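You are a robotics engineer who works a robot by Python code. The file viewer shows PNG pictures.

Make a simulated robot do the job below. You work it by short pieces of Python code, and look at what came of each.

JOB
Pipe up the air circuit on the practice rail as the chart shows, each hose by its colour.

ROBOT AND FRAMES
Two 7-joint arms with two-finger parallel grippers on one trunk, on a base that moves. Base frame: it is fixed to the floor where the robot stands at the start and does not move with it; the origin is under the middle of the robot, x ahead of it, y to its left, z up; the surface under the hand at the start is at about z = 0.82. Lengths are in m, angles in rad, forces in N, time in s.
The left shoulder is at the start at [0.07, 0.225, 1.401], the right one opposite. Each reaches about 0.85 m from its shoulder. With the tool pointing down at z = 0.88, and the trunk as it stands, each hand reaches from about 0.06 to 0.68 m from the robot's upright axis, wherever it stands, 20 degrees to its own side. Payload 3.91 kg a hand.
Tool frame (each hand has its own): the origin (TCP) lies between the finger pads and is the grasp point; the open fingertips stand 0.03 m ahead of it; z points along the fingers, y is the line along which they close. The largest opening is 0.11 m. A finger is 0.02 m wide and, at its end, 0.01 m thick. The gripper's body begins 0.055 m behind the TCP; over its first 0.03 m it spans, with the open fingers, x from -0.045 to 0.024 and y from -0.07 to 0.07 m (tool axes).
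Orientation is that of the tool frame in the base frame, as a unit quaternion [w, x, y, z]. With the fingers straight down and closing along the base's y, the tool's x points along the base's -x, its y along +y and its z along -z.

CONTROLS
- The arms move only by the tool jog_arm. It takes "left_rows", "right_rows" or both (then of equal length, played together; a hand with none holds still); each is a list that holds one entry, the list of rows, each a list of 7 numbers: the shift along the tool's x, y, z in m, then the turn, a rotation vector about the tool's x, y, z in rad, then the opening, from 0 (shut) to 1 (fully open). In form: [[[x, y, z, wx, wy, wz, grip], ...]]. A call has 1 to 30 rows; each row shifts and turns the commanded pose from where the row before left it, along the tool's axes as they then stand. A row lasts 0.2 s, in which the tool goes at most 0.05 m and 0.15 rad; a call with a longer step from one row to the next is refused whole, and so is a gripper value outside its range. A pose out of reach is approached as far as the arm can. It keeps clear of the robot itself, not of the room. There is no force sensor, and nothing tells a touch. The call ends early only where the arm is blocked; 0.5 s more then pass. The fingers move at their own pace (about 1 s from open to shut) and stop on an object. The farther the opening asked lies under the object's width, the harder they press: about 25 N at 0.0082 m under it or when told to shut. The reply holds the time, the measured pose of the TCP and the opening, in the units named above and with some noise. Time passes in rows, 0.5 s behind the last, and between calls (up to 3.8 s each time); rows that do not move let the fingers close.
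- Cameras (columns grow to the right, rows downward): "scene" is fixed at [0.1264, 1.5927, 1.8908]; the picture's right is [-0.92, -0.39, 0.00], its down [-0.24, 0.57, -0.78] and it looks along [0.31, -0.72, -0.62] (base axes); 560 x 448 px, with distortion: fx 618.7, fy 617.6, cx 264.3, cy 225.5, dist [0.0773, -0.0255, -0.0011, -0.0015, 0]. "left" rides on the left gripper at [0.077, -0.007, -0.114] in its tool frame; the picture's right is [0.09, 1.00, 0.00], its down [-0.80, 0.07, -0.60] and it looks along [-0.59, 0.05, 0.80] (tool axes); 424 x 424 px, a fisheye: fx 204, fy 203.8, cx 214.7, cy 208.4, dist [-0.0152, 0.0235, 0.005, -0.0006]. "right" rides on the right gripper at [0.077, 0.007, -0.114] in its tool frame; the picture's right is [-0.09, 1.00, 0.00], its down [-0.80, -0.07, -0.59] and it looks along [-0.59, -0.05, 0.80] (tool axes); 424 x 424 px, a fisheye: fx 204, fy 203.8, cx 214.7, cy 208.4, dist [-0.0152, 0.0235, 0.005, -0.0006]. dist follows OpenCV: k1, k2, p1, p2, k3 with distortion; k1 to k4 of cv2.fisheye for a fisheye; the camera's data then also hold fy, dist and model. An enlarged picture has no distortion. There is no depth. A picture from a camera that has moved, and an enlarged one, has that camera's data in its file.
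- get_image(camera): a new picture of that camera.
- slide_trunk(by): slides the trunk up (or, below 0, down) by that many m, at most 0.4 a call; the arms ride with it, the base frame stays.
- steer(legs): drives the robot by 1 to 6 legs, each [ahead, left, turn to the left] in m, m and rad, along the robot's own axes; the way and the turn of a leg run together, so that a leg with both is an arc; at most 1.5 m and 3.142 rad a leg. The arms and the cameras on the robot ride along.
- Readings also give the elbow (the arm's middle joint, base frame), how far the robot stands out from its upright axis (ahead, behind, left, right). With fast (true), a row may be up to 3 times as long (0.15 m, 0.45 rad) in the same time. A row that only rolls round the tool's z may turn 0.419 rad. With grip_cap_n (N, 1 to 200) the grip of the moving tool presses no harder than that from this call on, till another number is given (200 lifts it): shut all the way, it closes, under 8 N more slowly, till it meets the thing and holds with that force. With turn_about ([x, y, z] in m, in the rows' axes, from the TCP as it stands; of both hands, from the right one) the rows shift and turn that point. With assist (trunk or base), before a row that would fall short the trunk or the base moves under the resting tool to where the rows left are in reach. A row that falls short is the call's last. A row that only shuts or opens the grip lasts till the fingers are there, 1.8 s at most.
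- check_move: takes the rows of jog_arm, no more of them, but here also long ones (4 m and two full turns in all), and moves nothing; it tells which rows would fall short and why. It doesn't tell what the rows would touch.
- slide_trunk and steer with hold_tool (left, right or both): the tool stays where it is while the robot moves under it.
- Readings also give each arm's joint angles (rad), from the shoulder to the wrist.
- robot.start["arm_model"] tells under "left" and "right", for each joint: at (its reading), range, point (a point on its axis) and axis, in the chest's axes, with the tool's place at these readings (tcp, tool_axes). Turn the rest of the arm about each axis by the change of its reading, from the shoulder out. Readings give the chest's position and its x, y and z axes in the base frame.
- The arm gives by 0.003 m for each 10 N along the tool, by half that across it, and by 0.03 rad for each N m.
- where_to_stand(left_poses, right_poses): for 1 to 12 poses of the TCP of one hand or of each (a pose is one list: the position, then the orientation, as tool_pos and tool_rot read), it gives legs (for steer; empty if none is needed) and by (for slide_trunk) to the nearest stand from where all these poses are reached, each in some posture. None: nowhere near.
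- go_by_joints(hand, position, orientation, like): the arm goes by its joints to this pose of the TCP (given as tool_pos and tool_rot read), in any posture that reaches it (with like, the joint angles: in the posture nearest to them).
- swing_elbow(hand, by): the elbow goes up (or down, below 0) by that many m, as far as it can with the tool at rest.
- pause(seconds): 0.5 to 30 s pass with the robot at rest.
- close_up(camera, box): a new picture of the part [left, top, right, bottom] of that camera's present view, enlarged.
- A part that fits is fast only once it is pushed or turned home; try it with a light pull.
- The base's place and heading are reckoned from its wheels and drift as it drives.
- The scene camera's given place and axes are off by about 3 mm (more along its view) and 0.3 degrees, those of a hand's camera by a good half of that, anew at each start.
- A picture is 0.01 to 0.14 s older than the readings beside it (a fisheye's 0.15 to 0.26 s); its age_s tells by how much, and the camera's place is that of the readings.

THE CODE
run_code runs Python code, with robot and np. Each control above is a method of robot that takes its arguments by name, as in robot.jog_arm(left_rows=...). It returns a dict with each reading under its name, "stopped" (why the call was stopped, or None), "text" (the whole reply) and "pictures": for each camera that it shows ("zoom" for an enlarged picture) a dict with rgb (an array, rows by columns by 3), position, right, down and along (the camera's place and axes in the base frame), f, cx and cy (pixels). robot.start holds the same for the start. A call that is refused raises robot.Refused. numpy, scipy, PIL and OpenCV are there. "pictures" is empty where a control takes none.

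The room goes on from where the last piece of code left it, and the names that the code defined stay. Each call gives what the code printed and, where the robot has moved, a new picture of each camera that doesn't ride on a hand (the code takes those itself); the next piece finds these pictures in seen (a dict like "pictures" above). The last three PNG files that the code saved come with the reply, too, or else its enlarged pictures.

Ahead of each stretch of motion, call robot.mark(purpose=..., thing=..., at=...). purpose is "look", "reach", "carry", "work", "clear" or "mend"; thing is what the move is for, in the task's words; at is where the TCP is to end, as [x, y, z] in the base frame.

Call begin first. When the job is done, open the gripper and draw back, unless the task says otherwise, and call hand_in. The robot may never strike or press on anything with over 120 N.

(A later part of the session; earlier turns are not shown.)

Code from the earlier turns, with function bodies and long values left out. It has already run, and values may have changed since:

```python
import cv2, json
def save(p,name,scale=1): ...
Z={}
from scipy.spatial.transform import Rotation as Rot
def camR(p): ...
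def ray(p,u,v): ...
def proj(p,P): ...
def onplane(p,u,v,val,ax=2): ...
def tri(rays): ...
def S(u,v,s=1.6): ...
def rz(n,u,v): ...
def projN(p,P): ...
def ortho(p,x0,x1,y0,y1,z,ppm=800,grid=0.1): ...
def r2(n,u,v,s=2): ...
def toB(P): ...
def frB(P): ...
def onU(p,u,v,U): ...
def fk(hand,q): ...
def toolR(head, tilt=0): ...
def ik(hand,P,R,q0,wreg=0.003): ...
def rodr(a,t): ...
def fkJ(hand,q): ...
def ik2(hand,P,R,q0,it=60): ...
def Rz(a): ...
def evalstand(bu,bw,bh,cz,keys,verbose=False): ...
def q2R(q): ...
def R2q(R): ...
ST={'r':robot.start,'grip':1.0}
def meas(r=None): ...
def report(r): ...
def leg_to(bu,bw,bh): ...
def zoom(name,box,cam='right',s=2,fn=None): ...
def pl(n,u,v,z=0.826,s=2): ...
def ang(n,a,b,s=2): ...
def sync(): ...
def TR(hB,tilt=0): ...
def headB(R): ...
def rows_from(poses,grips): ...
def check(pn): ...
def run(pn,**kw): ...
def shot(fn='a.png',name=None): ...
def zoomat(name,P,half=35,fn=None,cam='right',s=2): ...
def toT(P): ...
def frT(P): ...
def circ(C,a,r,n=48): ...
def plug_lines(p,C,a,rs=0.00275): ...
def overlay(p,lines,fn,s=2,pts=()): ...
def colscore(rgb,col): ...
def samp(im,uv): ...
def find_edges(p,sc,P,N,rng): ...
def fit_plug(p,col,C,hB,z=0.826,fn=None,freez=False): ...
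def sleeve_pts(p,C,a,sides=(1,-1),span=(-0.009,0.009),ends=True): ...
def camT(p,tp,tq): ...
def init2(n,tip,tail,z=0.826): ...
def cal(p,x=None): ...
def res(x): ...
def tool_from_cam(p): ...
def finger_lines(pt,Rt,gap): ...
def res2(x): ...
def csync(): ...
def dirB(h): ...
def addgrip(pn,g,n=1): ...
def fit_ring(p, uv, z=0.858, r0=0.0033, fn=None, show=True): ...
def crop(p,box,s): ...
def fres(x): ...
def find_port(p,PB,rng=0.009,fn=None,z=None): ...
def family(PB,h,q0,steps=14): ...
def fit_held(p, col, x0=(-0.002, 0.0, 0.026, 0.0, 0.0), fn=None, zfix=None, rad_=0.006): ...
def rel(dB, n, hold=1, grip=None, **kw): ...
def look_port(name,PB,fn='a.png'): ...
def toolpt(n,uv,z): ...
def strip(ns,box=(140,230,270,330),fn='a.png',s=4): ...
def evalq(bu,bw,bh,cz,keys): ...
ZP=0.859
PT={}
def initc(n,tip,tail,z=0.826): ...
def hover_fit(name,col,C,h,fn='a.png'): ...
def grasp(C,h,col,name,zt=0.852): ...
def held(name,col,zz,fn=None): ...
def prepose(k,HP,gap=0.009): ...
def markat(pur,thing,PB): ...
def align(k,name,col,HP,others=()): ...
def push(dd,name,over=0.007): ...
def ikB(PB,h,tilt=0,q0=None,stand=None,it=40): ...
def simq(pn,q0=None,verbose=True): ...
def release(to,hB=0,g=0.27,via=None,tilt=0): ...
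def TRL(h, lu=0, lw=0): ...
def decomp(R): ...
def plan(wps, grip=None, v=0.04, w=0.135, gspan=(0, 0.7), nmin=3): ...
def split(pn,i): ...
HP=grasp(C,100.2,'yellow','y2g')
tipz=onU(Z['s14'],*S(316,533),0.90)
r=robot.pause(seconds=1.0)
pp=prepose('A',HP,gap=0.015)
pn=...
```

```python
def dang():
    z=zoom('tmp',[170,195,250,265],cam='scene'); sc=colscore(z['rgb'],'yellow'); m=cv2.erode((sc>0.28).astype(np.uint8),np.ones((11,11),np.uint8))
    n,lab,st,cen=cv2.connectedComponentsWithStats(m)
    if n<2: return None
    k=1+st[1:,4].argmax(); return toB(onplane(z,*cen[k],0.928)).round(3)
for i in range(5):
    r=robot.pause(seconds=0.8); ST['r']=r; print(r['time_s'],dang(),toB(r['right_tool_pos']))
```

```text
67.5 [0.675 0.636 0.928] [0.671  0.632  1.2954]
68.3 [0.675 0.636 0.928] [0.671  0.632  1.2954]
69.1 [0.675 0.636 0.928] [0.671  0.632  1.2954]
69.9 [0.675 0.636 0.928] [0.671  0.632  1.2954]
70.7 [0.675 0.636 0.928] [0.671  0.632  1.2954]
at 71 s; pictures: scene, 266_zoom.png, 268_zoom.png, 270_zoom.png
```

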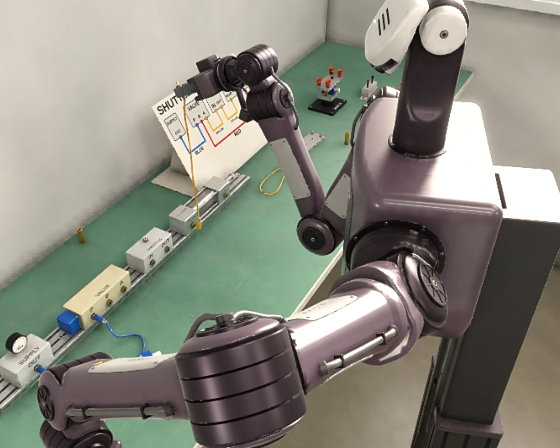

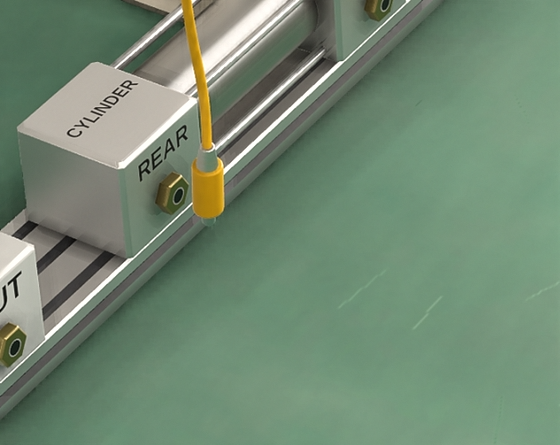

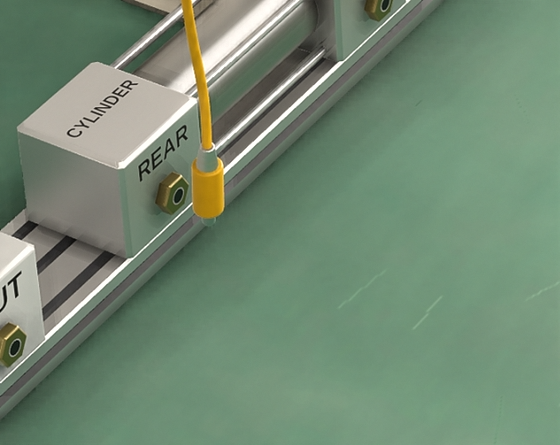

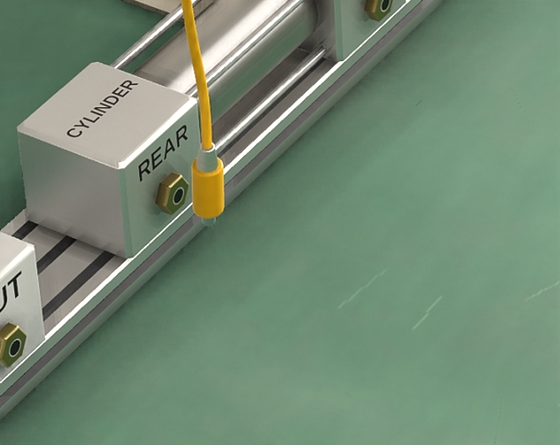

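```python
def msync():
    pt,Rt=csync(); p2,R2=meas(); ST['p']=(pt+p2)/2; ST['R']=Rot.from_matrix([Rt,R2]).mean().as_matrix()
msync()
pn=plan([([0.648,0.64,1.215],0,52,0),([0.642,0.73,1.17],0,44,6),([0.645,0.805,1.10],0,33,8),([0.655,0.85,1.0],0,17,5),(pp+[-0.018,0,0.02],0,1,0),(pp,0)],v=0.033)
markat('carry','yellow hose, first plug, to VALVE A',pp)
r=run(addgrip(pn,0.0,4)); Z['v15']=shot('b.png')
dd=align('A','a2','yellow',HP,['B','IN'])
```

```text
cam tool B [0.6735 0.6319 1.295 ] head -6.48 z [ 0.8811 -0.0036 -0.4729]
t 75.6 stopped None tcpB [0.694  0.8594 0.8858] head 0.18 zaxisB [-0.0001  0.002  -1.    ] gap 0.0109 q [0.522, -0.03, -0.044, 1.033, 0.03, -1.552, 0.387] base [0.1634, 0.8121, 0.241] chest [0.1709, 0.8172, 1.3523]
err tool [ 0.0006  0.0004 -0.0002] rot [-0.002   0.0001 -0.0032]
cam tool B [0.6934 0.8602 0.8866] head 0.22 z [-0.0009  0.0013 -1.    ]
held [-0.002  -0.0001] 0.02664668418685967 res [ 2.1  2.4  1.1  1.4  1.4  1.2  1.2  1.4  2.6  0.6  1.3  1.1  0.9  2.2  1.4  1.7 -0.3]
ring B [0.7343 0.8601 0.859 ] r 0.00364 rms 0.17
z ring 0.8610
ring B [0.7341 0.9109 0.859 ] r 0.00365 rms 0.26
z from B 0.8613 rail heading 0.23
ring B [0.7351 0.7501 0.859 ] r 0.00364 rms 0.14
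z from IN 0.8612 rail heading 0.44
port [0.7328 0.8602 0.8607] tip [0.7169 0.8603 0.86  ] diff [ 0.0159 -0.0001  0.0008]
at 76 s; pictures: scene, b.png, a.png
```

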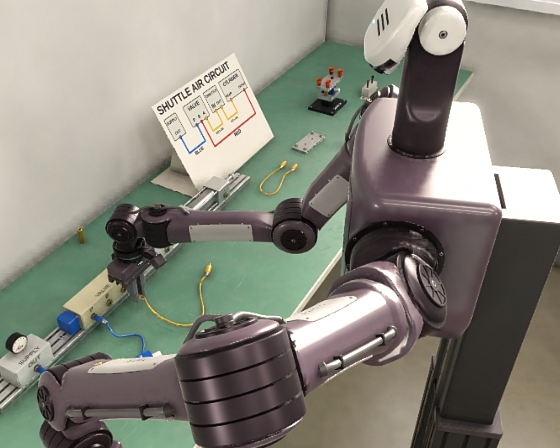

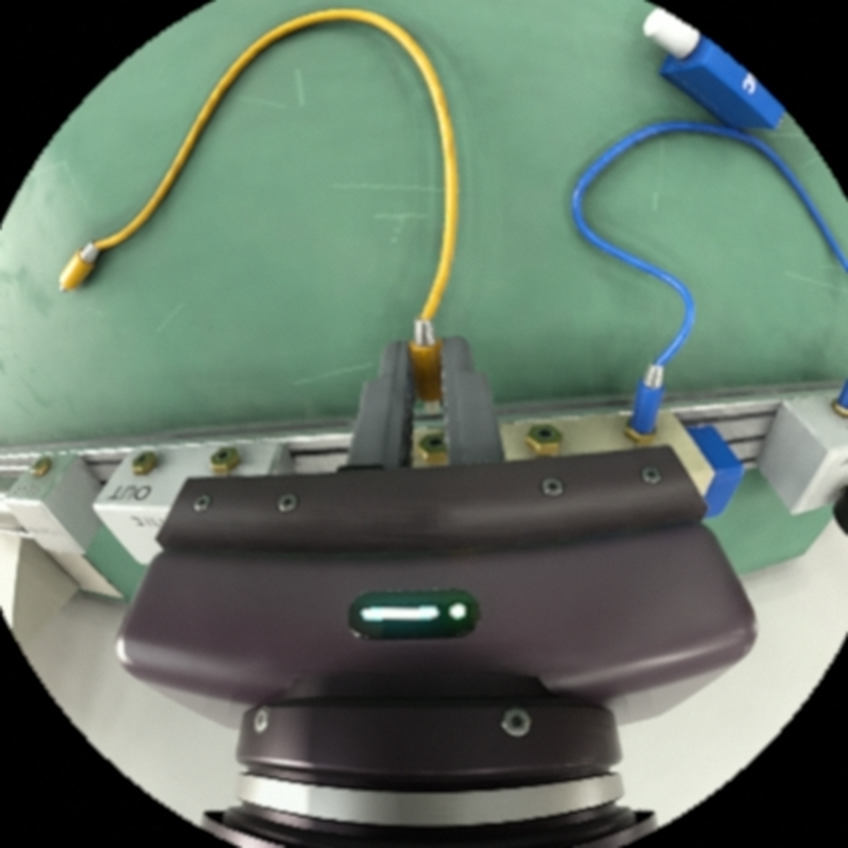

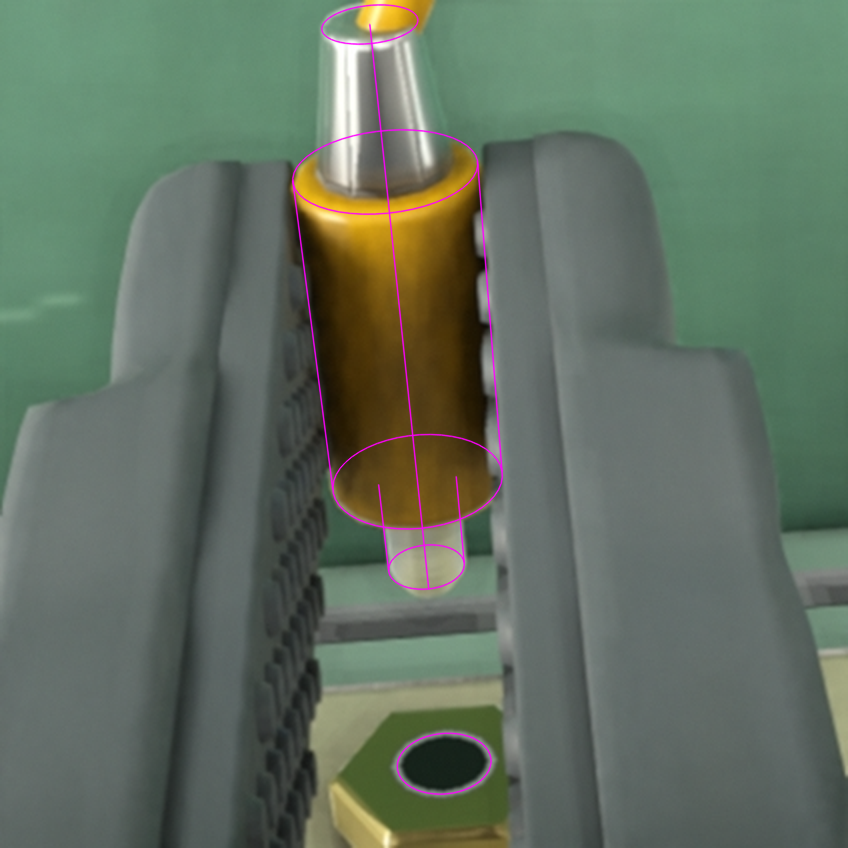

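```python
PT['IN']=np.array([0.7336,0.7518,ZP]); PT['B']=np.array([0.7327,0.910,ZP])
markat('work','yellow hose, first plug, into VALVE A',toB(ST['p'])+dd+[0.0096,0,0])
r=push(dd,'a3'); strip(['h10','a3'],fn='b.png')
```

```text
t 78.1 stopped None tcpB [0.7197 0.8601 0.8859] head 0.18 zaxisB [-0.018  -0.0012 -0.9998] gap 0.0109 q [0.665, -0.023, -0.014, 0.817, 0.017, -1.497, 0.372] base [0.1632, 0.8121, 0.241] chest [0.1673, 0.8173, 1.3535]
cam tool [0.7183 0.8584 0.8871] z [-0.0191 -0.0028 -0.9998] head 0.29  cmd [0.726  0.8601 0.8874]
at 78 s; pictures: scene, a.png, b.png
```

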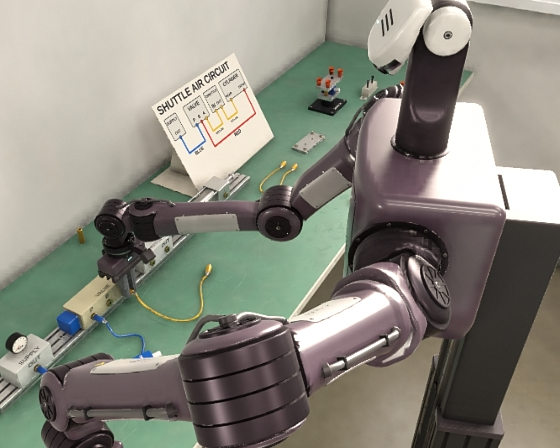

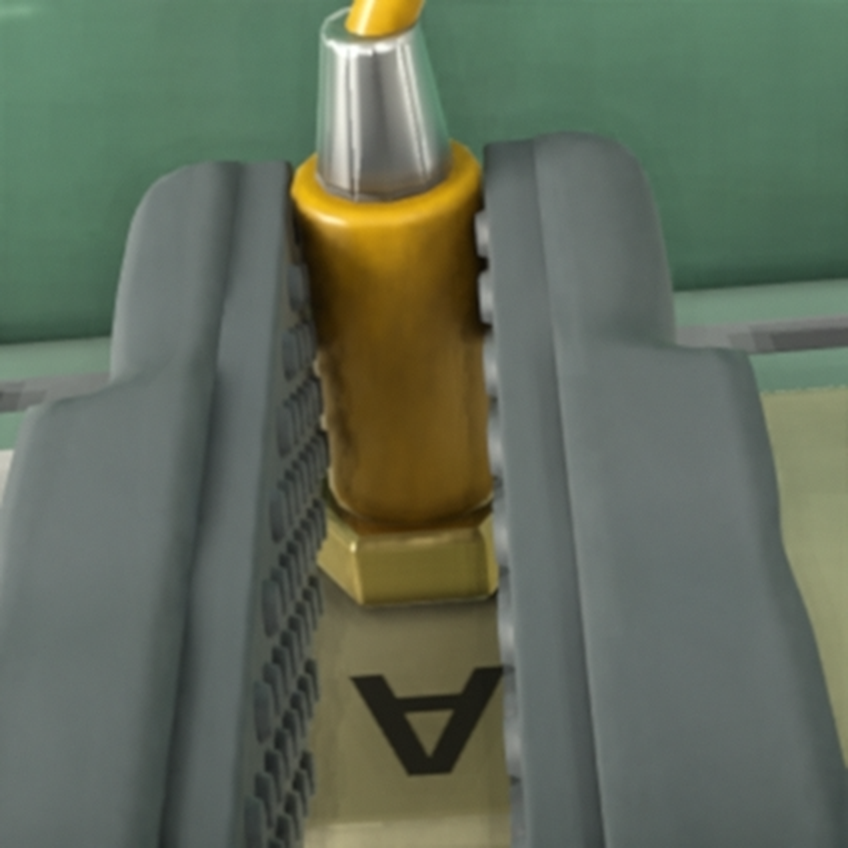

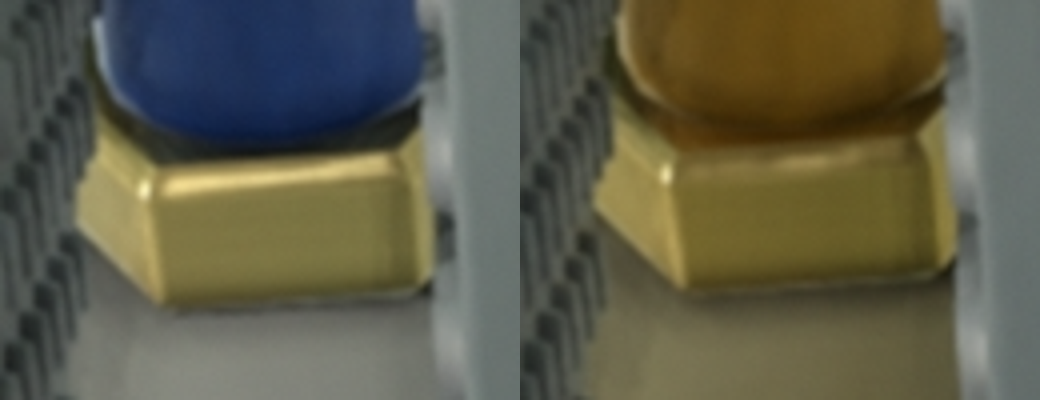

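```python
r=rel([-0.009,0,0],3,2); look_port('a4',None,None); strip(['a3','a4'],fn='b.png')
Cg=toB(onplane(cal(Z['v15']),*S(76,270,2),0.826)); print(Cg)
zoomat('y2b0',frB(Cg),30,'a.png'); zoomat('y2bS',frB(Cg),25,'c.png',cam='scene',s=1.5);
```

```text
t 79.2 stopped None tcpB [0.7191 0.8601 0.8858] head 0.18 zaxisB [-0.0001  0.002  -1.    ] gap 0.0109 q [0.618, -0.023, -0.023, 0.895, 0.021, -1.506, 0.374] base [0.1638, 0.8121, 0.241] chest [0.1736, 0.8163, 1.3528]
cam tool [0.7194 0.8606 0.8853] z [ 0.0027  0.0017 -1.    ] head 0.19  cmd [0.717  0.8601 0.8874]
[0.6259 0.6702 0.826 ]
at 79 s; pictures: scene, b.png, a.png, c.png
```

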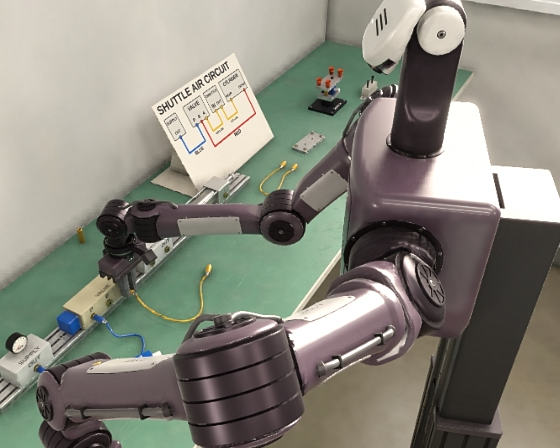

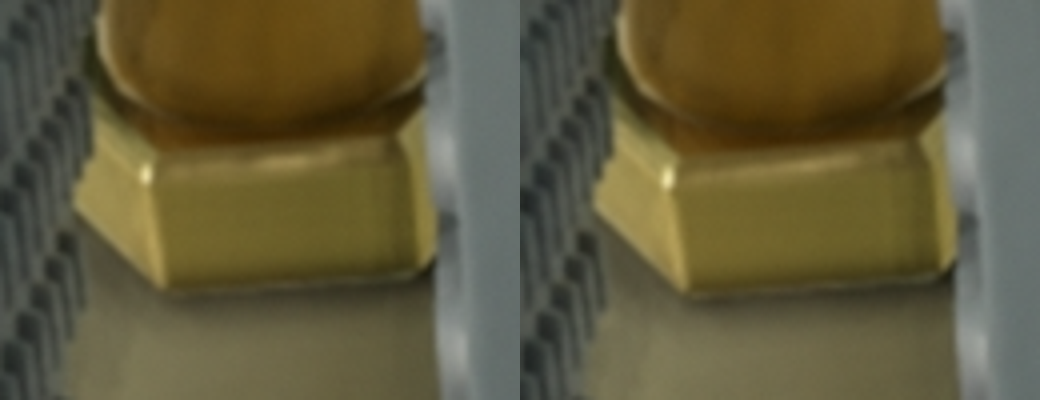

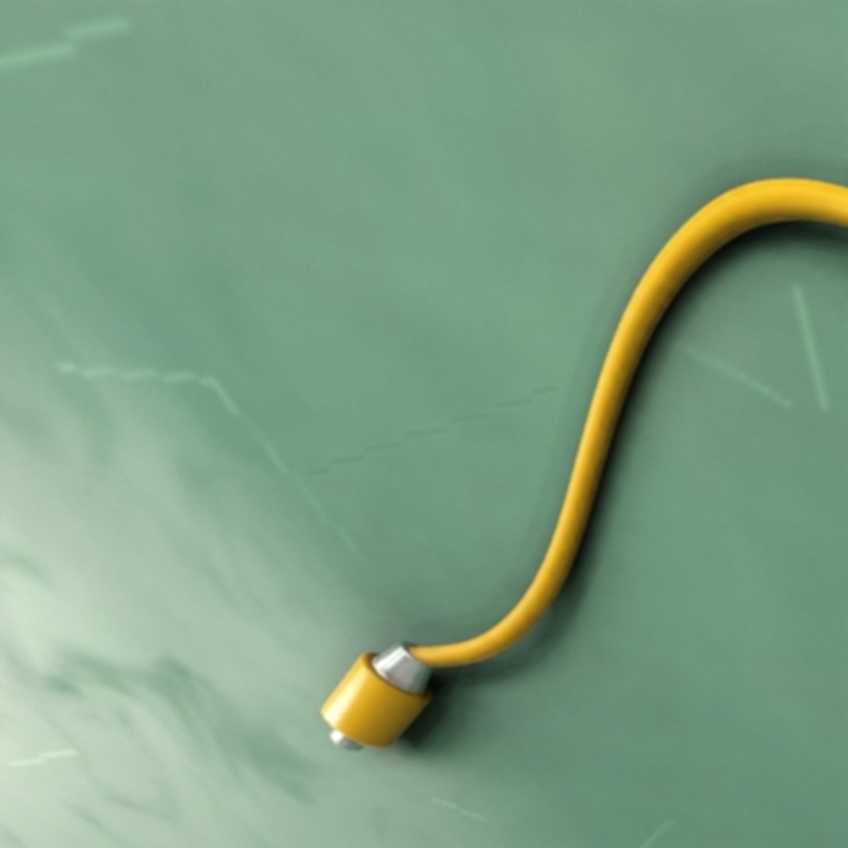

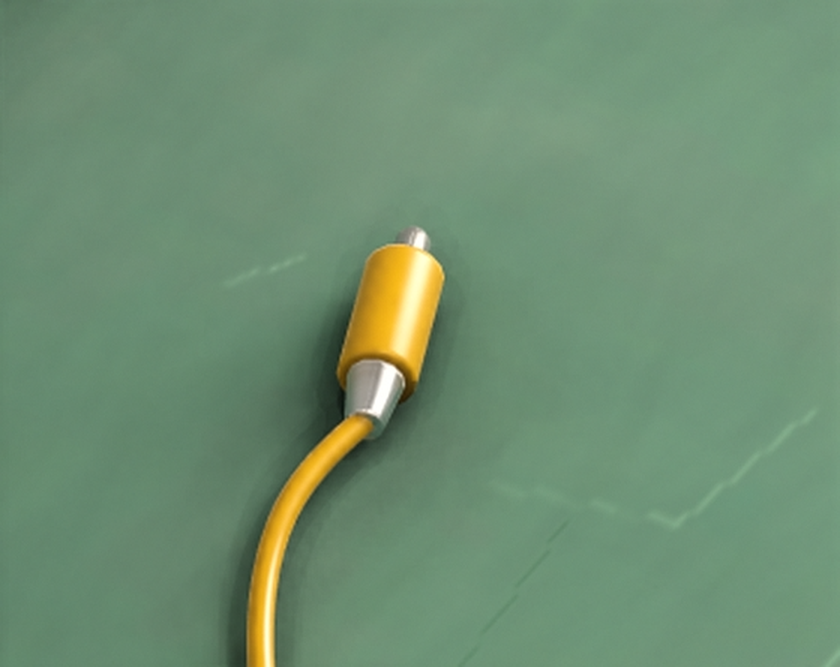

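```python
a=toB(onplane(Z['y2bS'],*S(415,238,1.5),0.826)); b=toB(onplane(Z['y2bS'],*S(364,424,1.5),0.826)); print((a+b)/2,np.linalg.norm(a-b),np.degrees(np.arctan2(*(a-b)[1::-1])))
C,h=initc('y2b0',(347,738),(412,654)); print(C,h); C,h2=fit_plug(cal(Z['y2b0']),'yellow',C,h)
h=np.degrees(np.arctan2(*(a-b)[1::-1]))
g=C-0.002*dirB(h); g[2]=0.893
ST['h']=0
pn=release(g,h,via=[([0.70,0.82,0.935],-12,3,0),([0.645,0.70,0.925],h+18,0,0)]); check(pn); simq(pn);
```

```text
[0.6294 0.6708 0.826 ] 0.04179943128801169 -66.23258748493447
len 0.03878202988023937
[0.6247 0.6761 0.826 ] -65.58731368652587
plug B [0.6253 0.6757 0.826 ] head -67.40 rms 1.29
12 rows; max step 0.0308 0.13
every row is in reach
1 [0.717 0.86  0.887] 0 [ 0.62 -0.02 -0.03  0.88  0.02 -1.5   0.38] elbow [ 0.258 -0.219 -0.231]
2 [0.716 0.86  0.905] 0 [ 0.61 -0.02 -0.03  0.94  0.03 -1.56  0.38] elbow [ 0.255 -0.219 -0.233]
3 [0.71  0.845 0.927] -5 [ 0.54 -0.   -0.04  1.11  0.06 -1.63  0.42] elbow [ 0.238 -0.225 -0.246]
4 [0.7   0.82  0.935] -12 [ 0.46  0.02 -0.03  1.25  0.12 -1.67  0.48] elbow [ 0.217 -0.233 -0.26 ]
5 [0.689 0.794 0.935] -19 [ 0.39  0.04 -0.    1.34  0.17 -1.7   0.52] elbow [ 0.2   -0.239 -0.269]
6 [0.677 0.765 0.933] -27 [ 0.33  0.06  0.04  1.41  0.22 -1.73  0.57] elbow [ 0.183 -0.246 -0.276]
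7 [0.665 0.738 0.931] -34 [ 0.28  0.08  0.07  1.47  0.26 -1.75  0.61] elbow [ 0.168 -0.252 -0.281]
8 [0.654 0.715 0.928] -42 [ 0.23  0.09  0.1   1.52  0.31 -1.77  0.66] elbow [ 0.155 -0.256 -0.285]
9 [0.644 0.699 0.924] -49 [ 0.19  0.1   0.12  1.56  0.37 -1.78  0.73] elbow [ 0.143 -0.26  -0.289]
10 [0.635 0.687 0.914] -57 [ 0.16  0.1   0.13  1.57  0.42 -1.76  0.79] elbow [ 0.132 -0.26  -0.291]
11 [0.628 0.68  0.901] -63 [ 0.13  0.09  0.14  1.56  0.47 -1.73  0.85] elbow [ 0.125 -0.257 -0.293]
12 [0.624 0.678 0.893] -66 [ 0.12  0.09  0.15  1.56  0.49 -1.71  0.88] elbow [ 0.122 -0.255 -0.294]
at 79 s; pictures: scene
```

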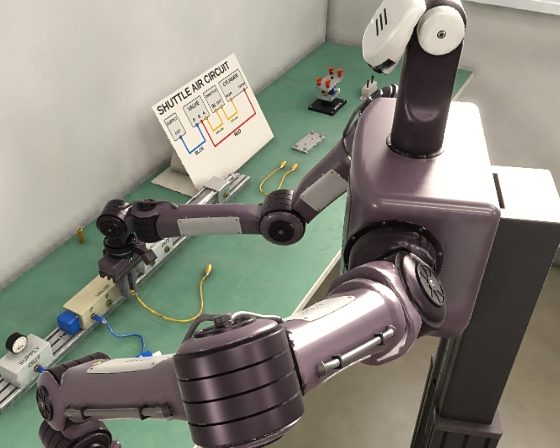

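```python
def go_release(pn,thing0,thing1,g):
    a_,b_=split(pn,1)
    markat('clear',thing0,toB(ST['p'])); run(a_)
    markat('reach',thing1,[g[0],g[1],0.852]); return run(addgrip(b_,ST['grip'],2))
r=go_release(pn,'yellow hose, first plug','yellow hose, second plug',g)
C,h=hover_fit('y2b1','yellow',C,h); Z['v16']=shot('b.png'); zoomat('y2bS',frB(C),25,'c.png',cam='scene',s=1.5);
```

```text
t 80.2 stopped None tcpB [0.7166 0.8597 0.8865] head 0.18 zaxisB [-0.0001  0.002  -1.    ] gap 0.0299 q [0.616, -0.023, -0.024, 0.897, 0.021, -1.506, 0.375] base [0.1633, 0.8121, 0.241] chest [0.171, 0.817, 1.3537]
err tool [ 0.0004 -0.0004  0.0009] rot [-0.0007 -0.0008  0.0007]
t 82.8 stopped None tcpB [0.6225 0.6776 0.8926] head -66.54 zaxisB [ 0.0017 -0.001  -1.    ] gap 0.0299 q [0.119, 0.082, 0.15, 1.564, 0.503, -1.707, 0.869] base [0.1634, 0.8121, 0.241] chest [0.1717, 0.8167, 1.353]
err tool [ 0.0009 -0.0018  0.0004] rot [-0.0012 -0.0016  0.0053]
cam tool B [0.6222 0.6785 0.893 ] head -66.56 z [-0.0018  0.0021 -1.    ]
plug B [0.6235 0.6747 0.826 ] head -68.19 rms 1.40
in tool [-0.0041 -0.0003  0.067 ]
at 83 s; pictures: scene, a.png, b.png, c.png
```

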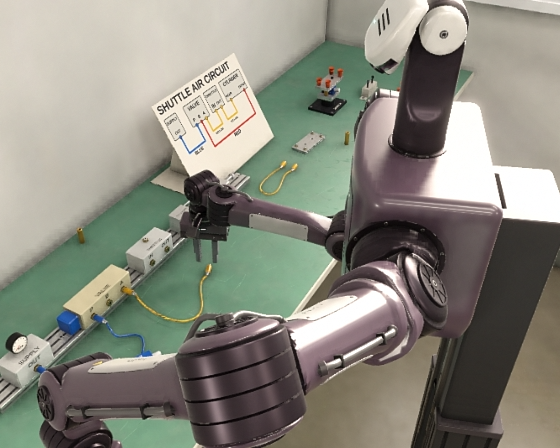

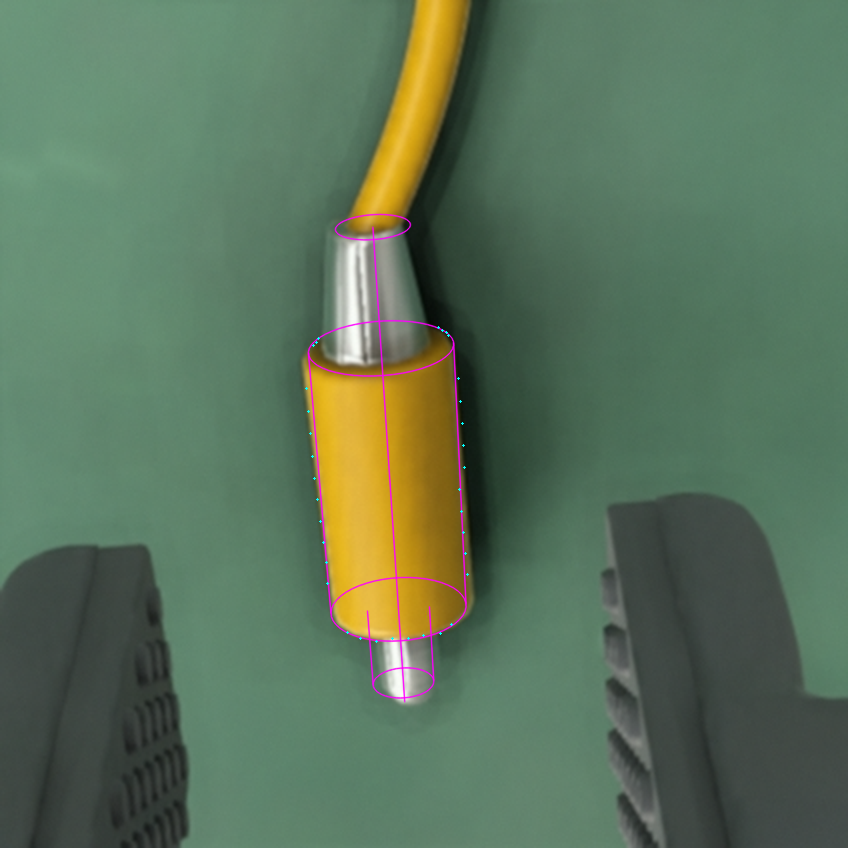

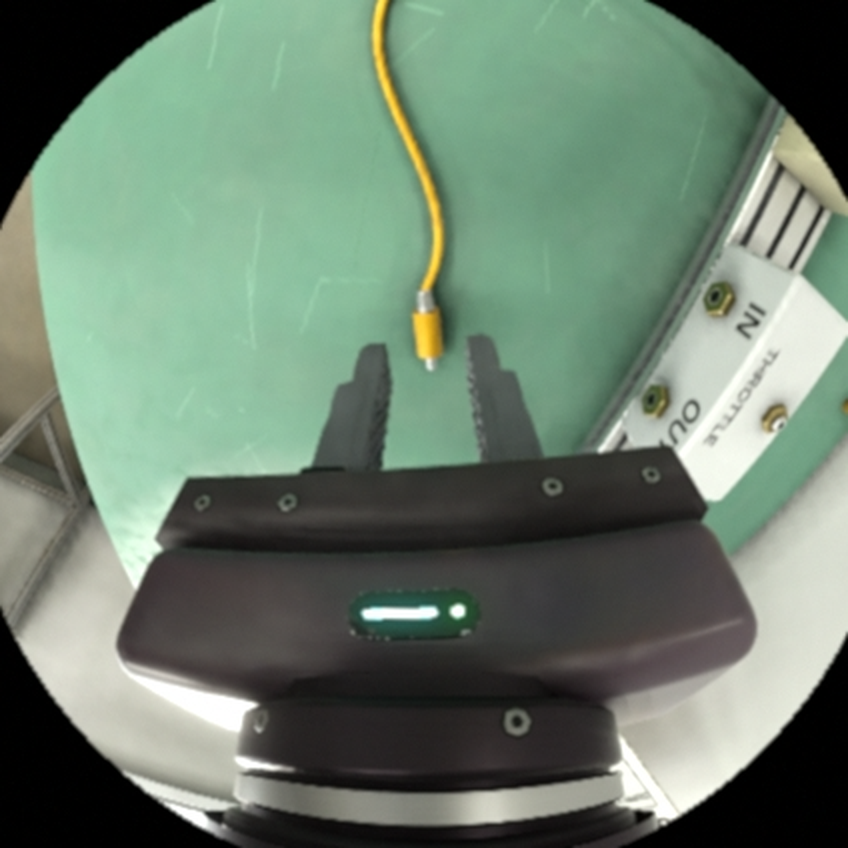

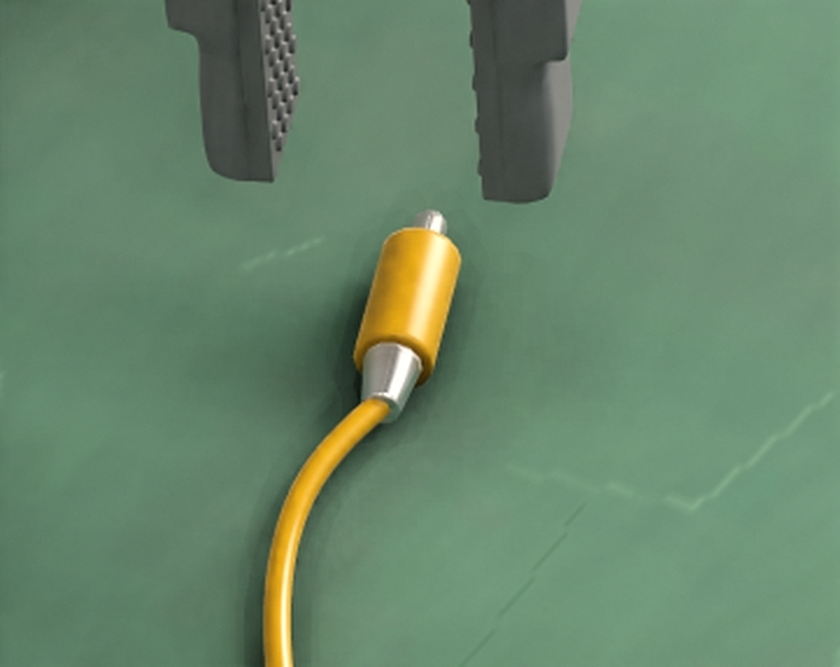

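```python
HP=grasp(C,-67.2,'yellow','y2bg')
pp=prepose('IN',HP); b=toB(ST['p'])
pn=plan([(b+[0.002,0.003,0.028],ST['h']+4),([0.662,0.728,0.90],-20),(pp+[-0.014,0,0.002],0),(pp,0)],v=0.03); check(pn)
```

```text
t 84.8 stopped None tcpB [0.6238 0.6751 0.8521] head -67.02 zaxisB [ 0.0022 -0.0082 -1.    ] gap 0.0112 q [0.131, 0.038, 0.192, 1.449, 0.492, -1.581, 0.848] base [0.1634, 0.8121, 0.241] chest [0.1717, 0.8167, 1.353]
err tool [-0.0018  0.0005 -0.0001] rot [ 0.0011 -0.0084 -0.0032]
cam tool B [0.625  0.6762 0.8515] head -66.98 z [ 0.0008 -0.0103 -0.9999]
plug depth in tool 0.025784539151666785
held [-0.0014 -0.    ] 0.025784539151666785 res [-1.8 -1.5 -0.7  0.5  0.5  1.3  1.3  1.5  0.5  0.5  1.   1.  -0.2  0.3 -0.5 -1.2 -0. ]
12 rows; max step 0.0188 0.124
every row is in reach
at 85 s; pictures: scene, a.png
```

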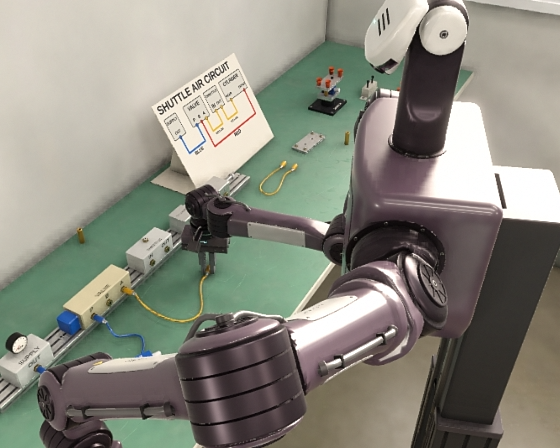

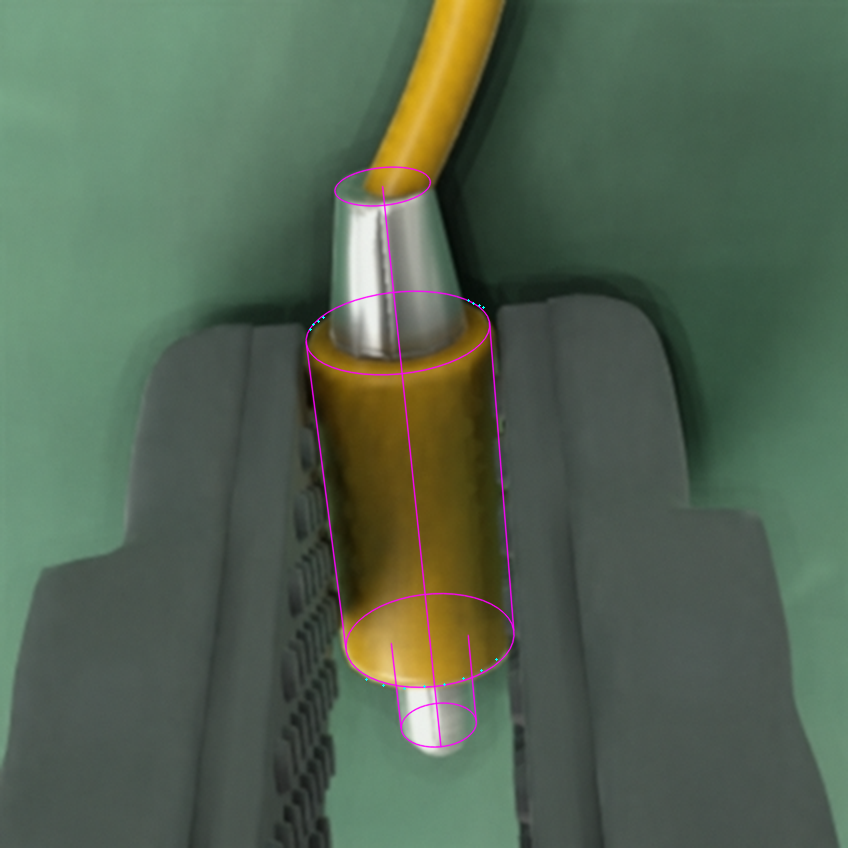

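```python
markat('carry','yellow hose, second plug, to THROTTLE IN',pp)
r=run(addgrip(pn,0.0,4)); Z['v17']=shot('b.png')
dd=align('IN','i2','yellow',HP,['OUT','REAR'])
```

```text
t 88.1 stopped None tcpB [0.7024 0.7505 0.8867] head 0.07 zaxisB [ 0.0037  0.0042 -1.    ] gap 0.0112 q [0.41, 0.059, 0.15, 1.194, -0.005, -1.599, 0.209] base [0.1634, 0.8121, 0.241] chest [0.1722, 0.8165, 1.3519]
err tool [-0.0007 -0.0013 -0.0019] rot [-0.0042 -0.0037 -0.0012]
cam tool B [0.7001 0.7504 0.8868] head 0.05 z [ 0.0041  0.0031 -1.    ]
held [-0.0014 -0.    ] 0.025784539151666785 res [ 2.3  2.5  2.3  1.8  2.5  2.   2.5  2.   1.8  2.3  2.   2.   1.5  2.2  2.2  2.  -0.2]
ring B [0.7324 0.7521 0.859 ] r 0.00361 rms 0.51
z ring 0.8599
ring B [0.733  0.6926 0.859 ] r 0.00359 rms 0.19
z from OUT 0.8599 rail heading 0.60
ring B [0.7341 0.5781 0.859 ] r 0.00361 rms 0.09
z from REAR 0.8604 rail heading 0.56
port [0.7317 0.7521 0.8598] tip [0.7231 0.7505 0.8611] diff [ 0.0086  0.0016 -0.0013]
at 88 s; pictures: scene, b.png, a.png
```

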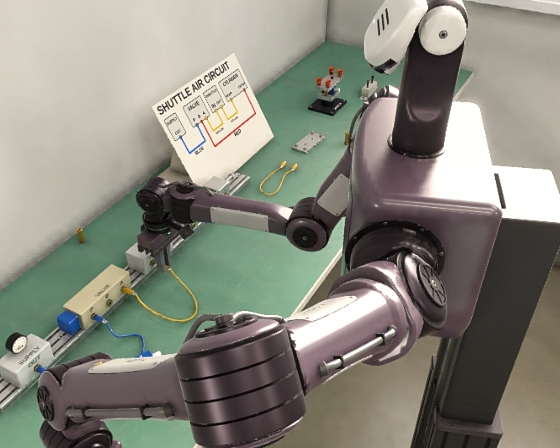

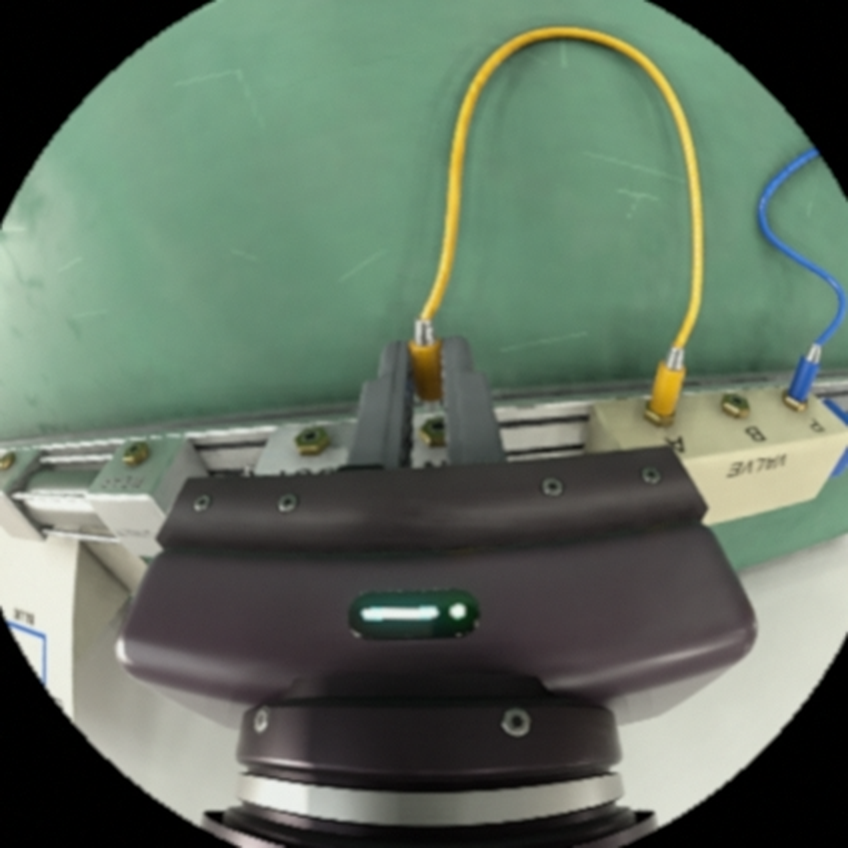

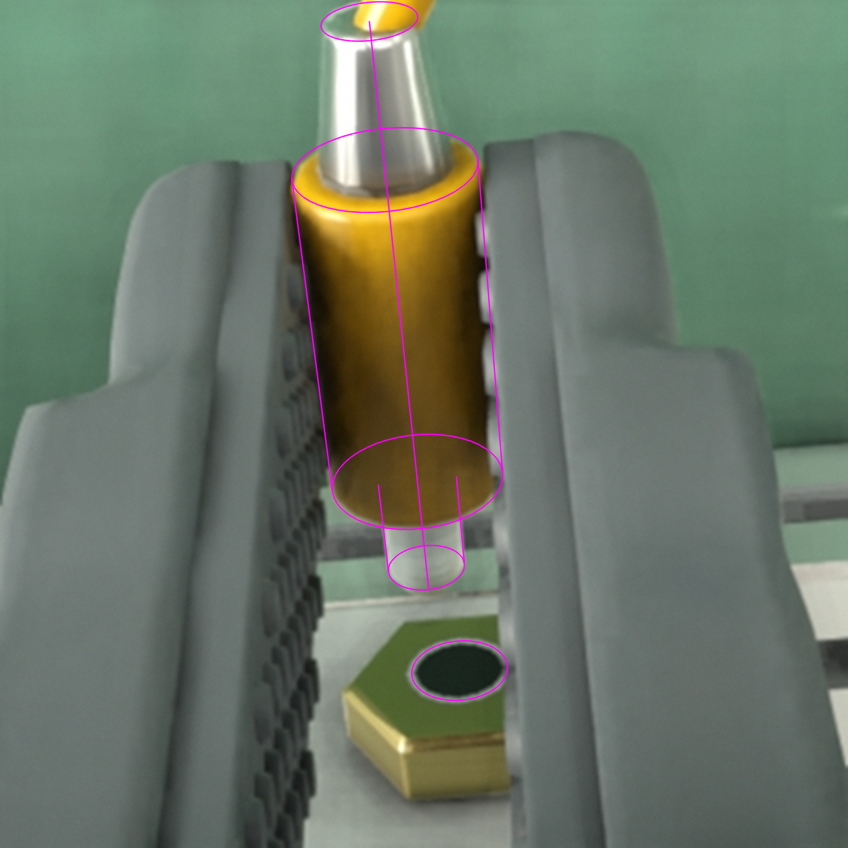

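```python
dd[2]=-0.001
markat('work','yellow hose, second plug, into THROTTLE IN',toB(ST['p'])+dd+[0.0096,0,0])
r=push(dd,'i3'); strip(['a3','i3'],fn='b.png')
```

```text
t 90.4 stopped None tcpB [0.7186 0.7508 0.8852] head 0.07 zaxisB [-0.0121  0.0012 -0.9999] gap 0.0111 q [0.51, 0.077, 0.147, 1.04, -0.005, -1.566, 0.206] base [0.1633, 0.8121, 0.241] chest [0.1672, 0.816, 1.3528]
cam tool [0.7198 0.7511 0.8855] z [-0.0114 -0.0011 -0.9999] head 0.05  cmd [0.7253 0.752  0.8858]
at 90 s; pictures: scene, a.png, b.png
```

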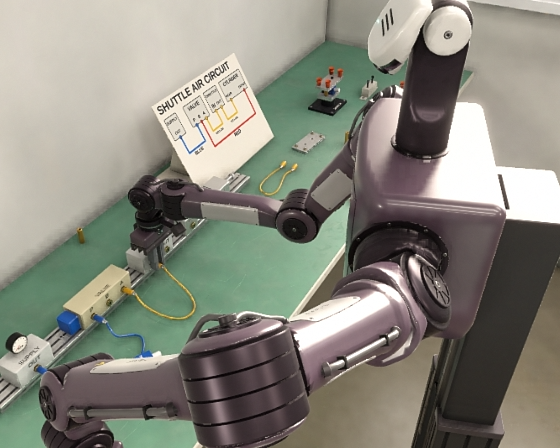

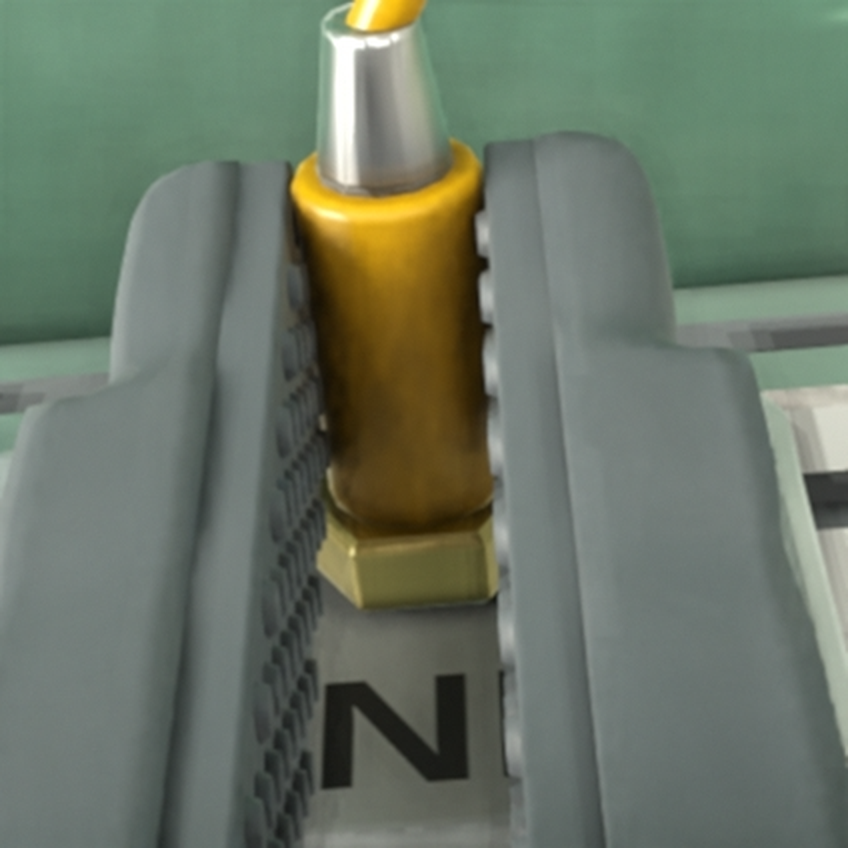

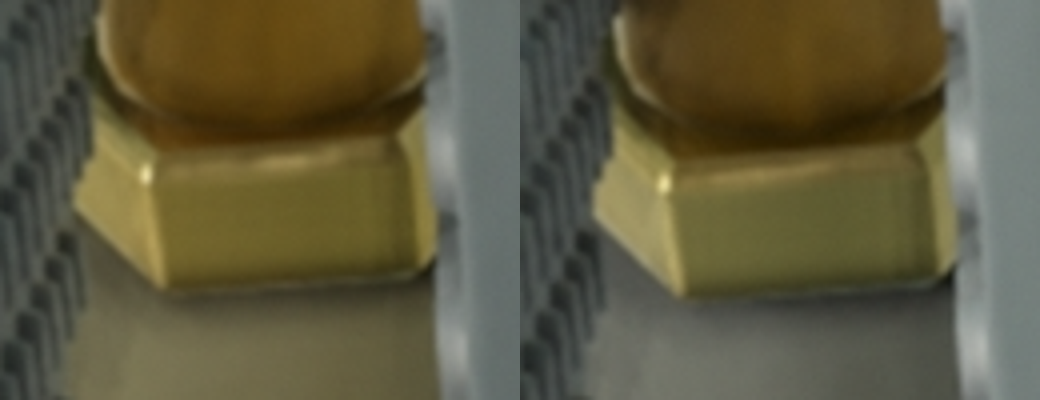

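```python
r=rel([0.0016,0,0],1,2); look_port('i4',None,None); strip(['a3','i3','i4'],fn='b.png')
```

```text
t 91.1 stopped None tcpB [0.7188 0.7508 0.8851] head -0.04 zaxisB [-0.0141  0.0011 -0.9999] gap 0.0112 q [0.517, 0.079, 0.147, 1.028, -0.005, -1.566, 0.206] base [0.1633, 0.8121, 0.241] chest [0.1671, 0.8164, 1.3519]
cam tool [0.7199 0.7513 0.8847] z [-0.0172 -0.0035 -0.9998] head 0.10  cmd [0.7269 0.752  0.8858]
at 91 s; pictures: scene, b.png
```

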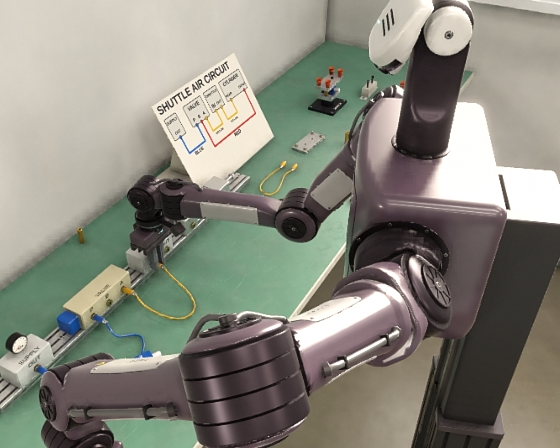

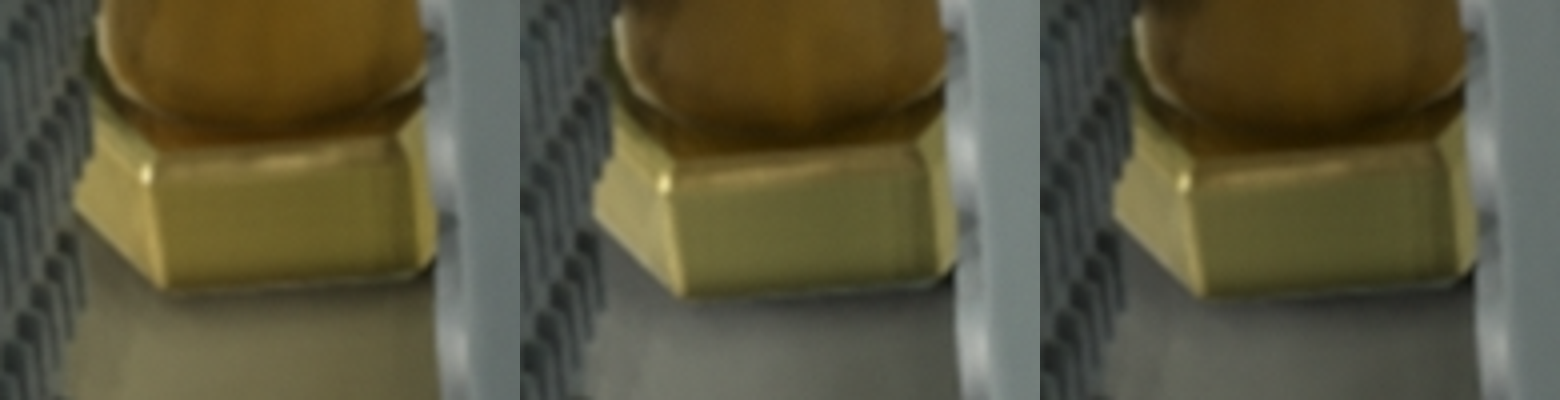

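```python
r=rel([-0.0102,0,0],3,2); look_port('i5',None,None); strip(['i4','i5'],fn='b.png')
PT['OUT']=np.array([0.7325,0.6929,ZP]); PT['REAR']=np.array([0.7333,0.5795,ZP]); PT['FRONT']=np.array([0.7345,0.419,ZP])
std=(0.135,0.665,10,1.352)
for k,(P,h_) in dict(y1=([0.695,0.15,0.852],-85),OUT=([0.727,0.693,0.886],0),OUTpre=([0.69,0.693,0.886],0),REAR=([0.70,0.58,0.886],0),FRONT=([0.70,0.419,0.886],0),r=([0.431,0.204,0.852],90),rh=([0.431,0.204,0.893],90),r2=([0.393,0.205,0.852],90),r2h=([0.393,0.205,0.893],90)).items():
    q,e,m,el=ikB(P,h_,0,stand=std); print(k,q.round(2),round(e,4),round(m,2),el.round(2))
```

```text
t 92.2 stopped None tcpB [0.7183 0.7507 0.8848] head 0.07 zaxisB [ 0.0039  0.0023 -1.    ] gap 0.0111 q [0.476, 0.072, 0.15, 1.093, -0.005, -1.566, 0.206] base [0.1638, 0.8121, 0.241] chest [0.1731, 0.8166, 1.3531]
cam tool [0.7186 0.7516 0.8847] z [ 0.0029  0.0032 -1.    ] head 0.13  cmd [0.7167 0.752  0.8858]
y1 [ 0.58  0.39  0.66  0.7   0.42 -1.36  0.49] 0.0 0.65 [0.42 0.36 1.13]
OUT [ 0.58 -0.14 -0.23  0.91 -0.13 -1.51  0.57] 0.0 0.26 [0.41 0.53 1.12]
OUTpre [ 0.44 -0.14 -0.29  1.12  0.01 -1.58  0.48] 0.0 0.26 [0.37 0.52 1.09]
REAR [ 0.33 -0.03 -0.11  1.29  0.11 -1.63  0.18] 0.0 0.37 [0.35 0.48 1.08]
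FRONT [ 0.27  0.07  0.22  1.37  0.06 -1.65 -0.12] 0.0 0.36 [0.34 0.45 1.07]
r [-0.02 -0.16  1.29  1.75 -0.84 -1.61 -1.85] 0.0001 0.24 [0.23 0.48 1.05]
rh [-0.05 -0.21  1.17  1.92 -0.27 -1.71 -2.31] 0.0001 0.19 [0.22 0.5  1.05]
r2 [-0.01 -0.22  1.42  1.8  -0.96 -1.6  -1.86] 0.0001 0.19 [0.23 0.5  1.05]
r2h [-0.05 -0.29  1.28  1.98 -0.28 -1.7  -2.41] 0.0001 0.11 [0.22 0.52 1.06]
at 92 s; pictures: scene, b.png
```

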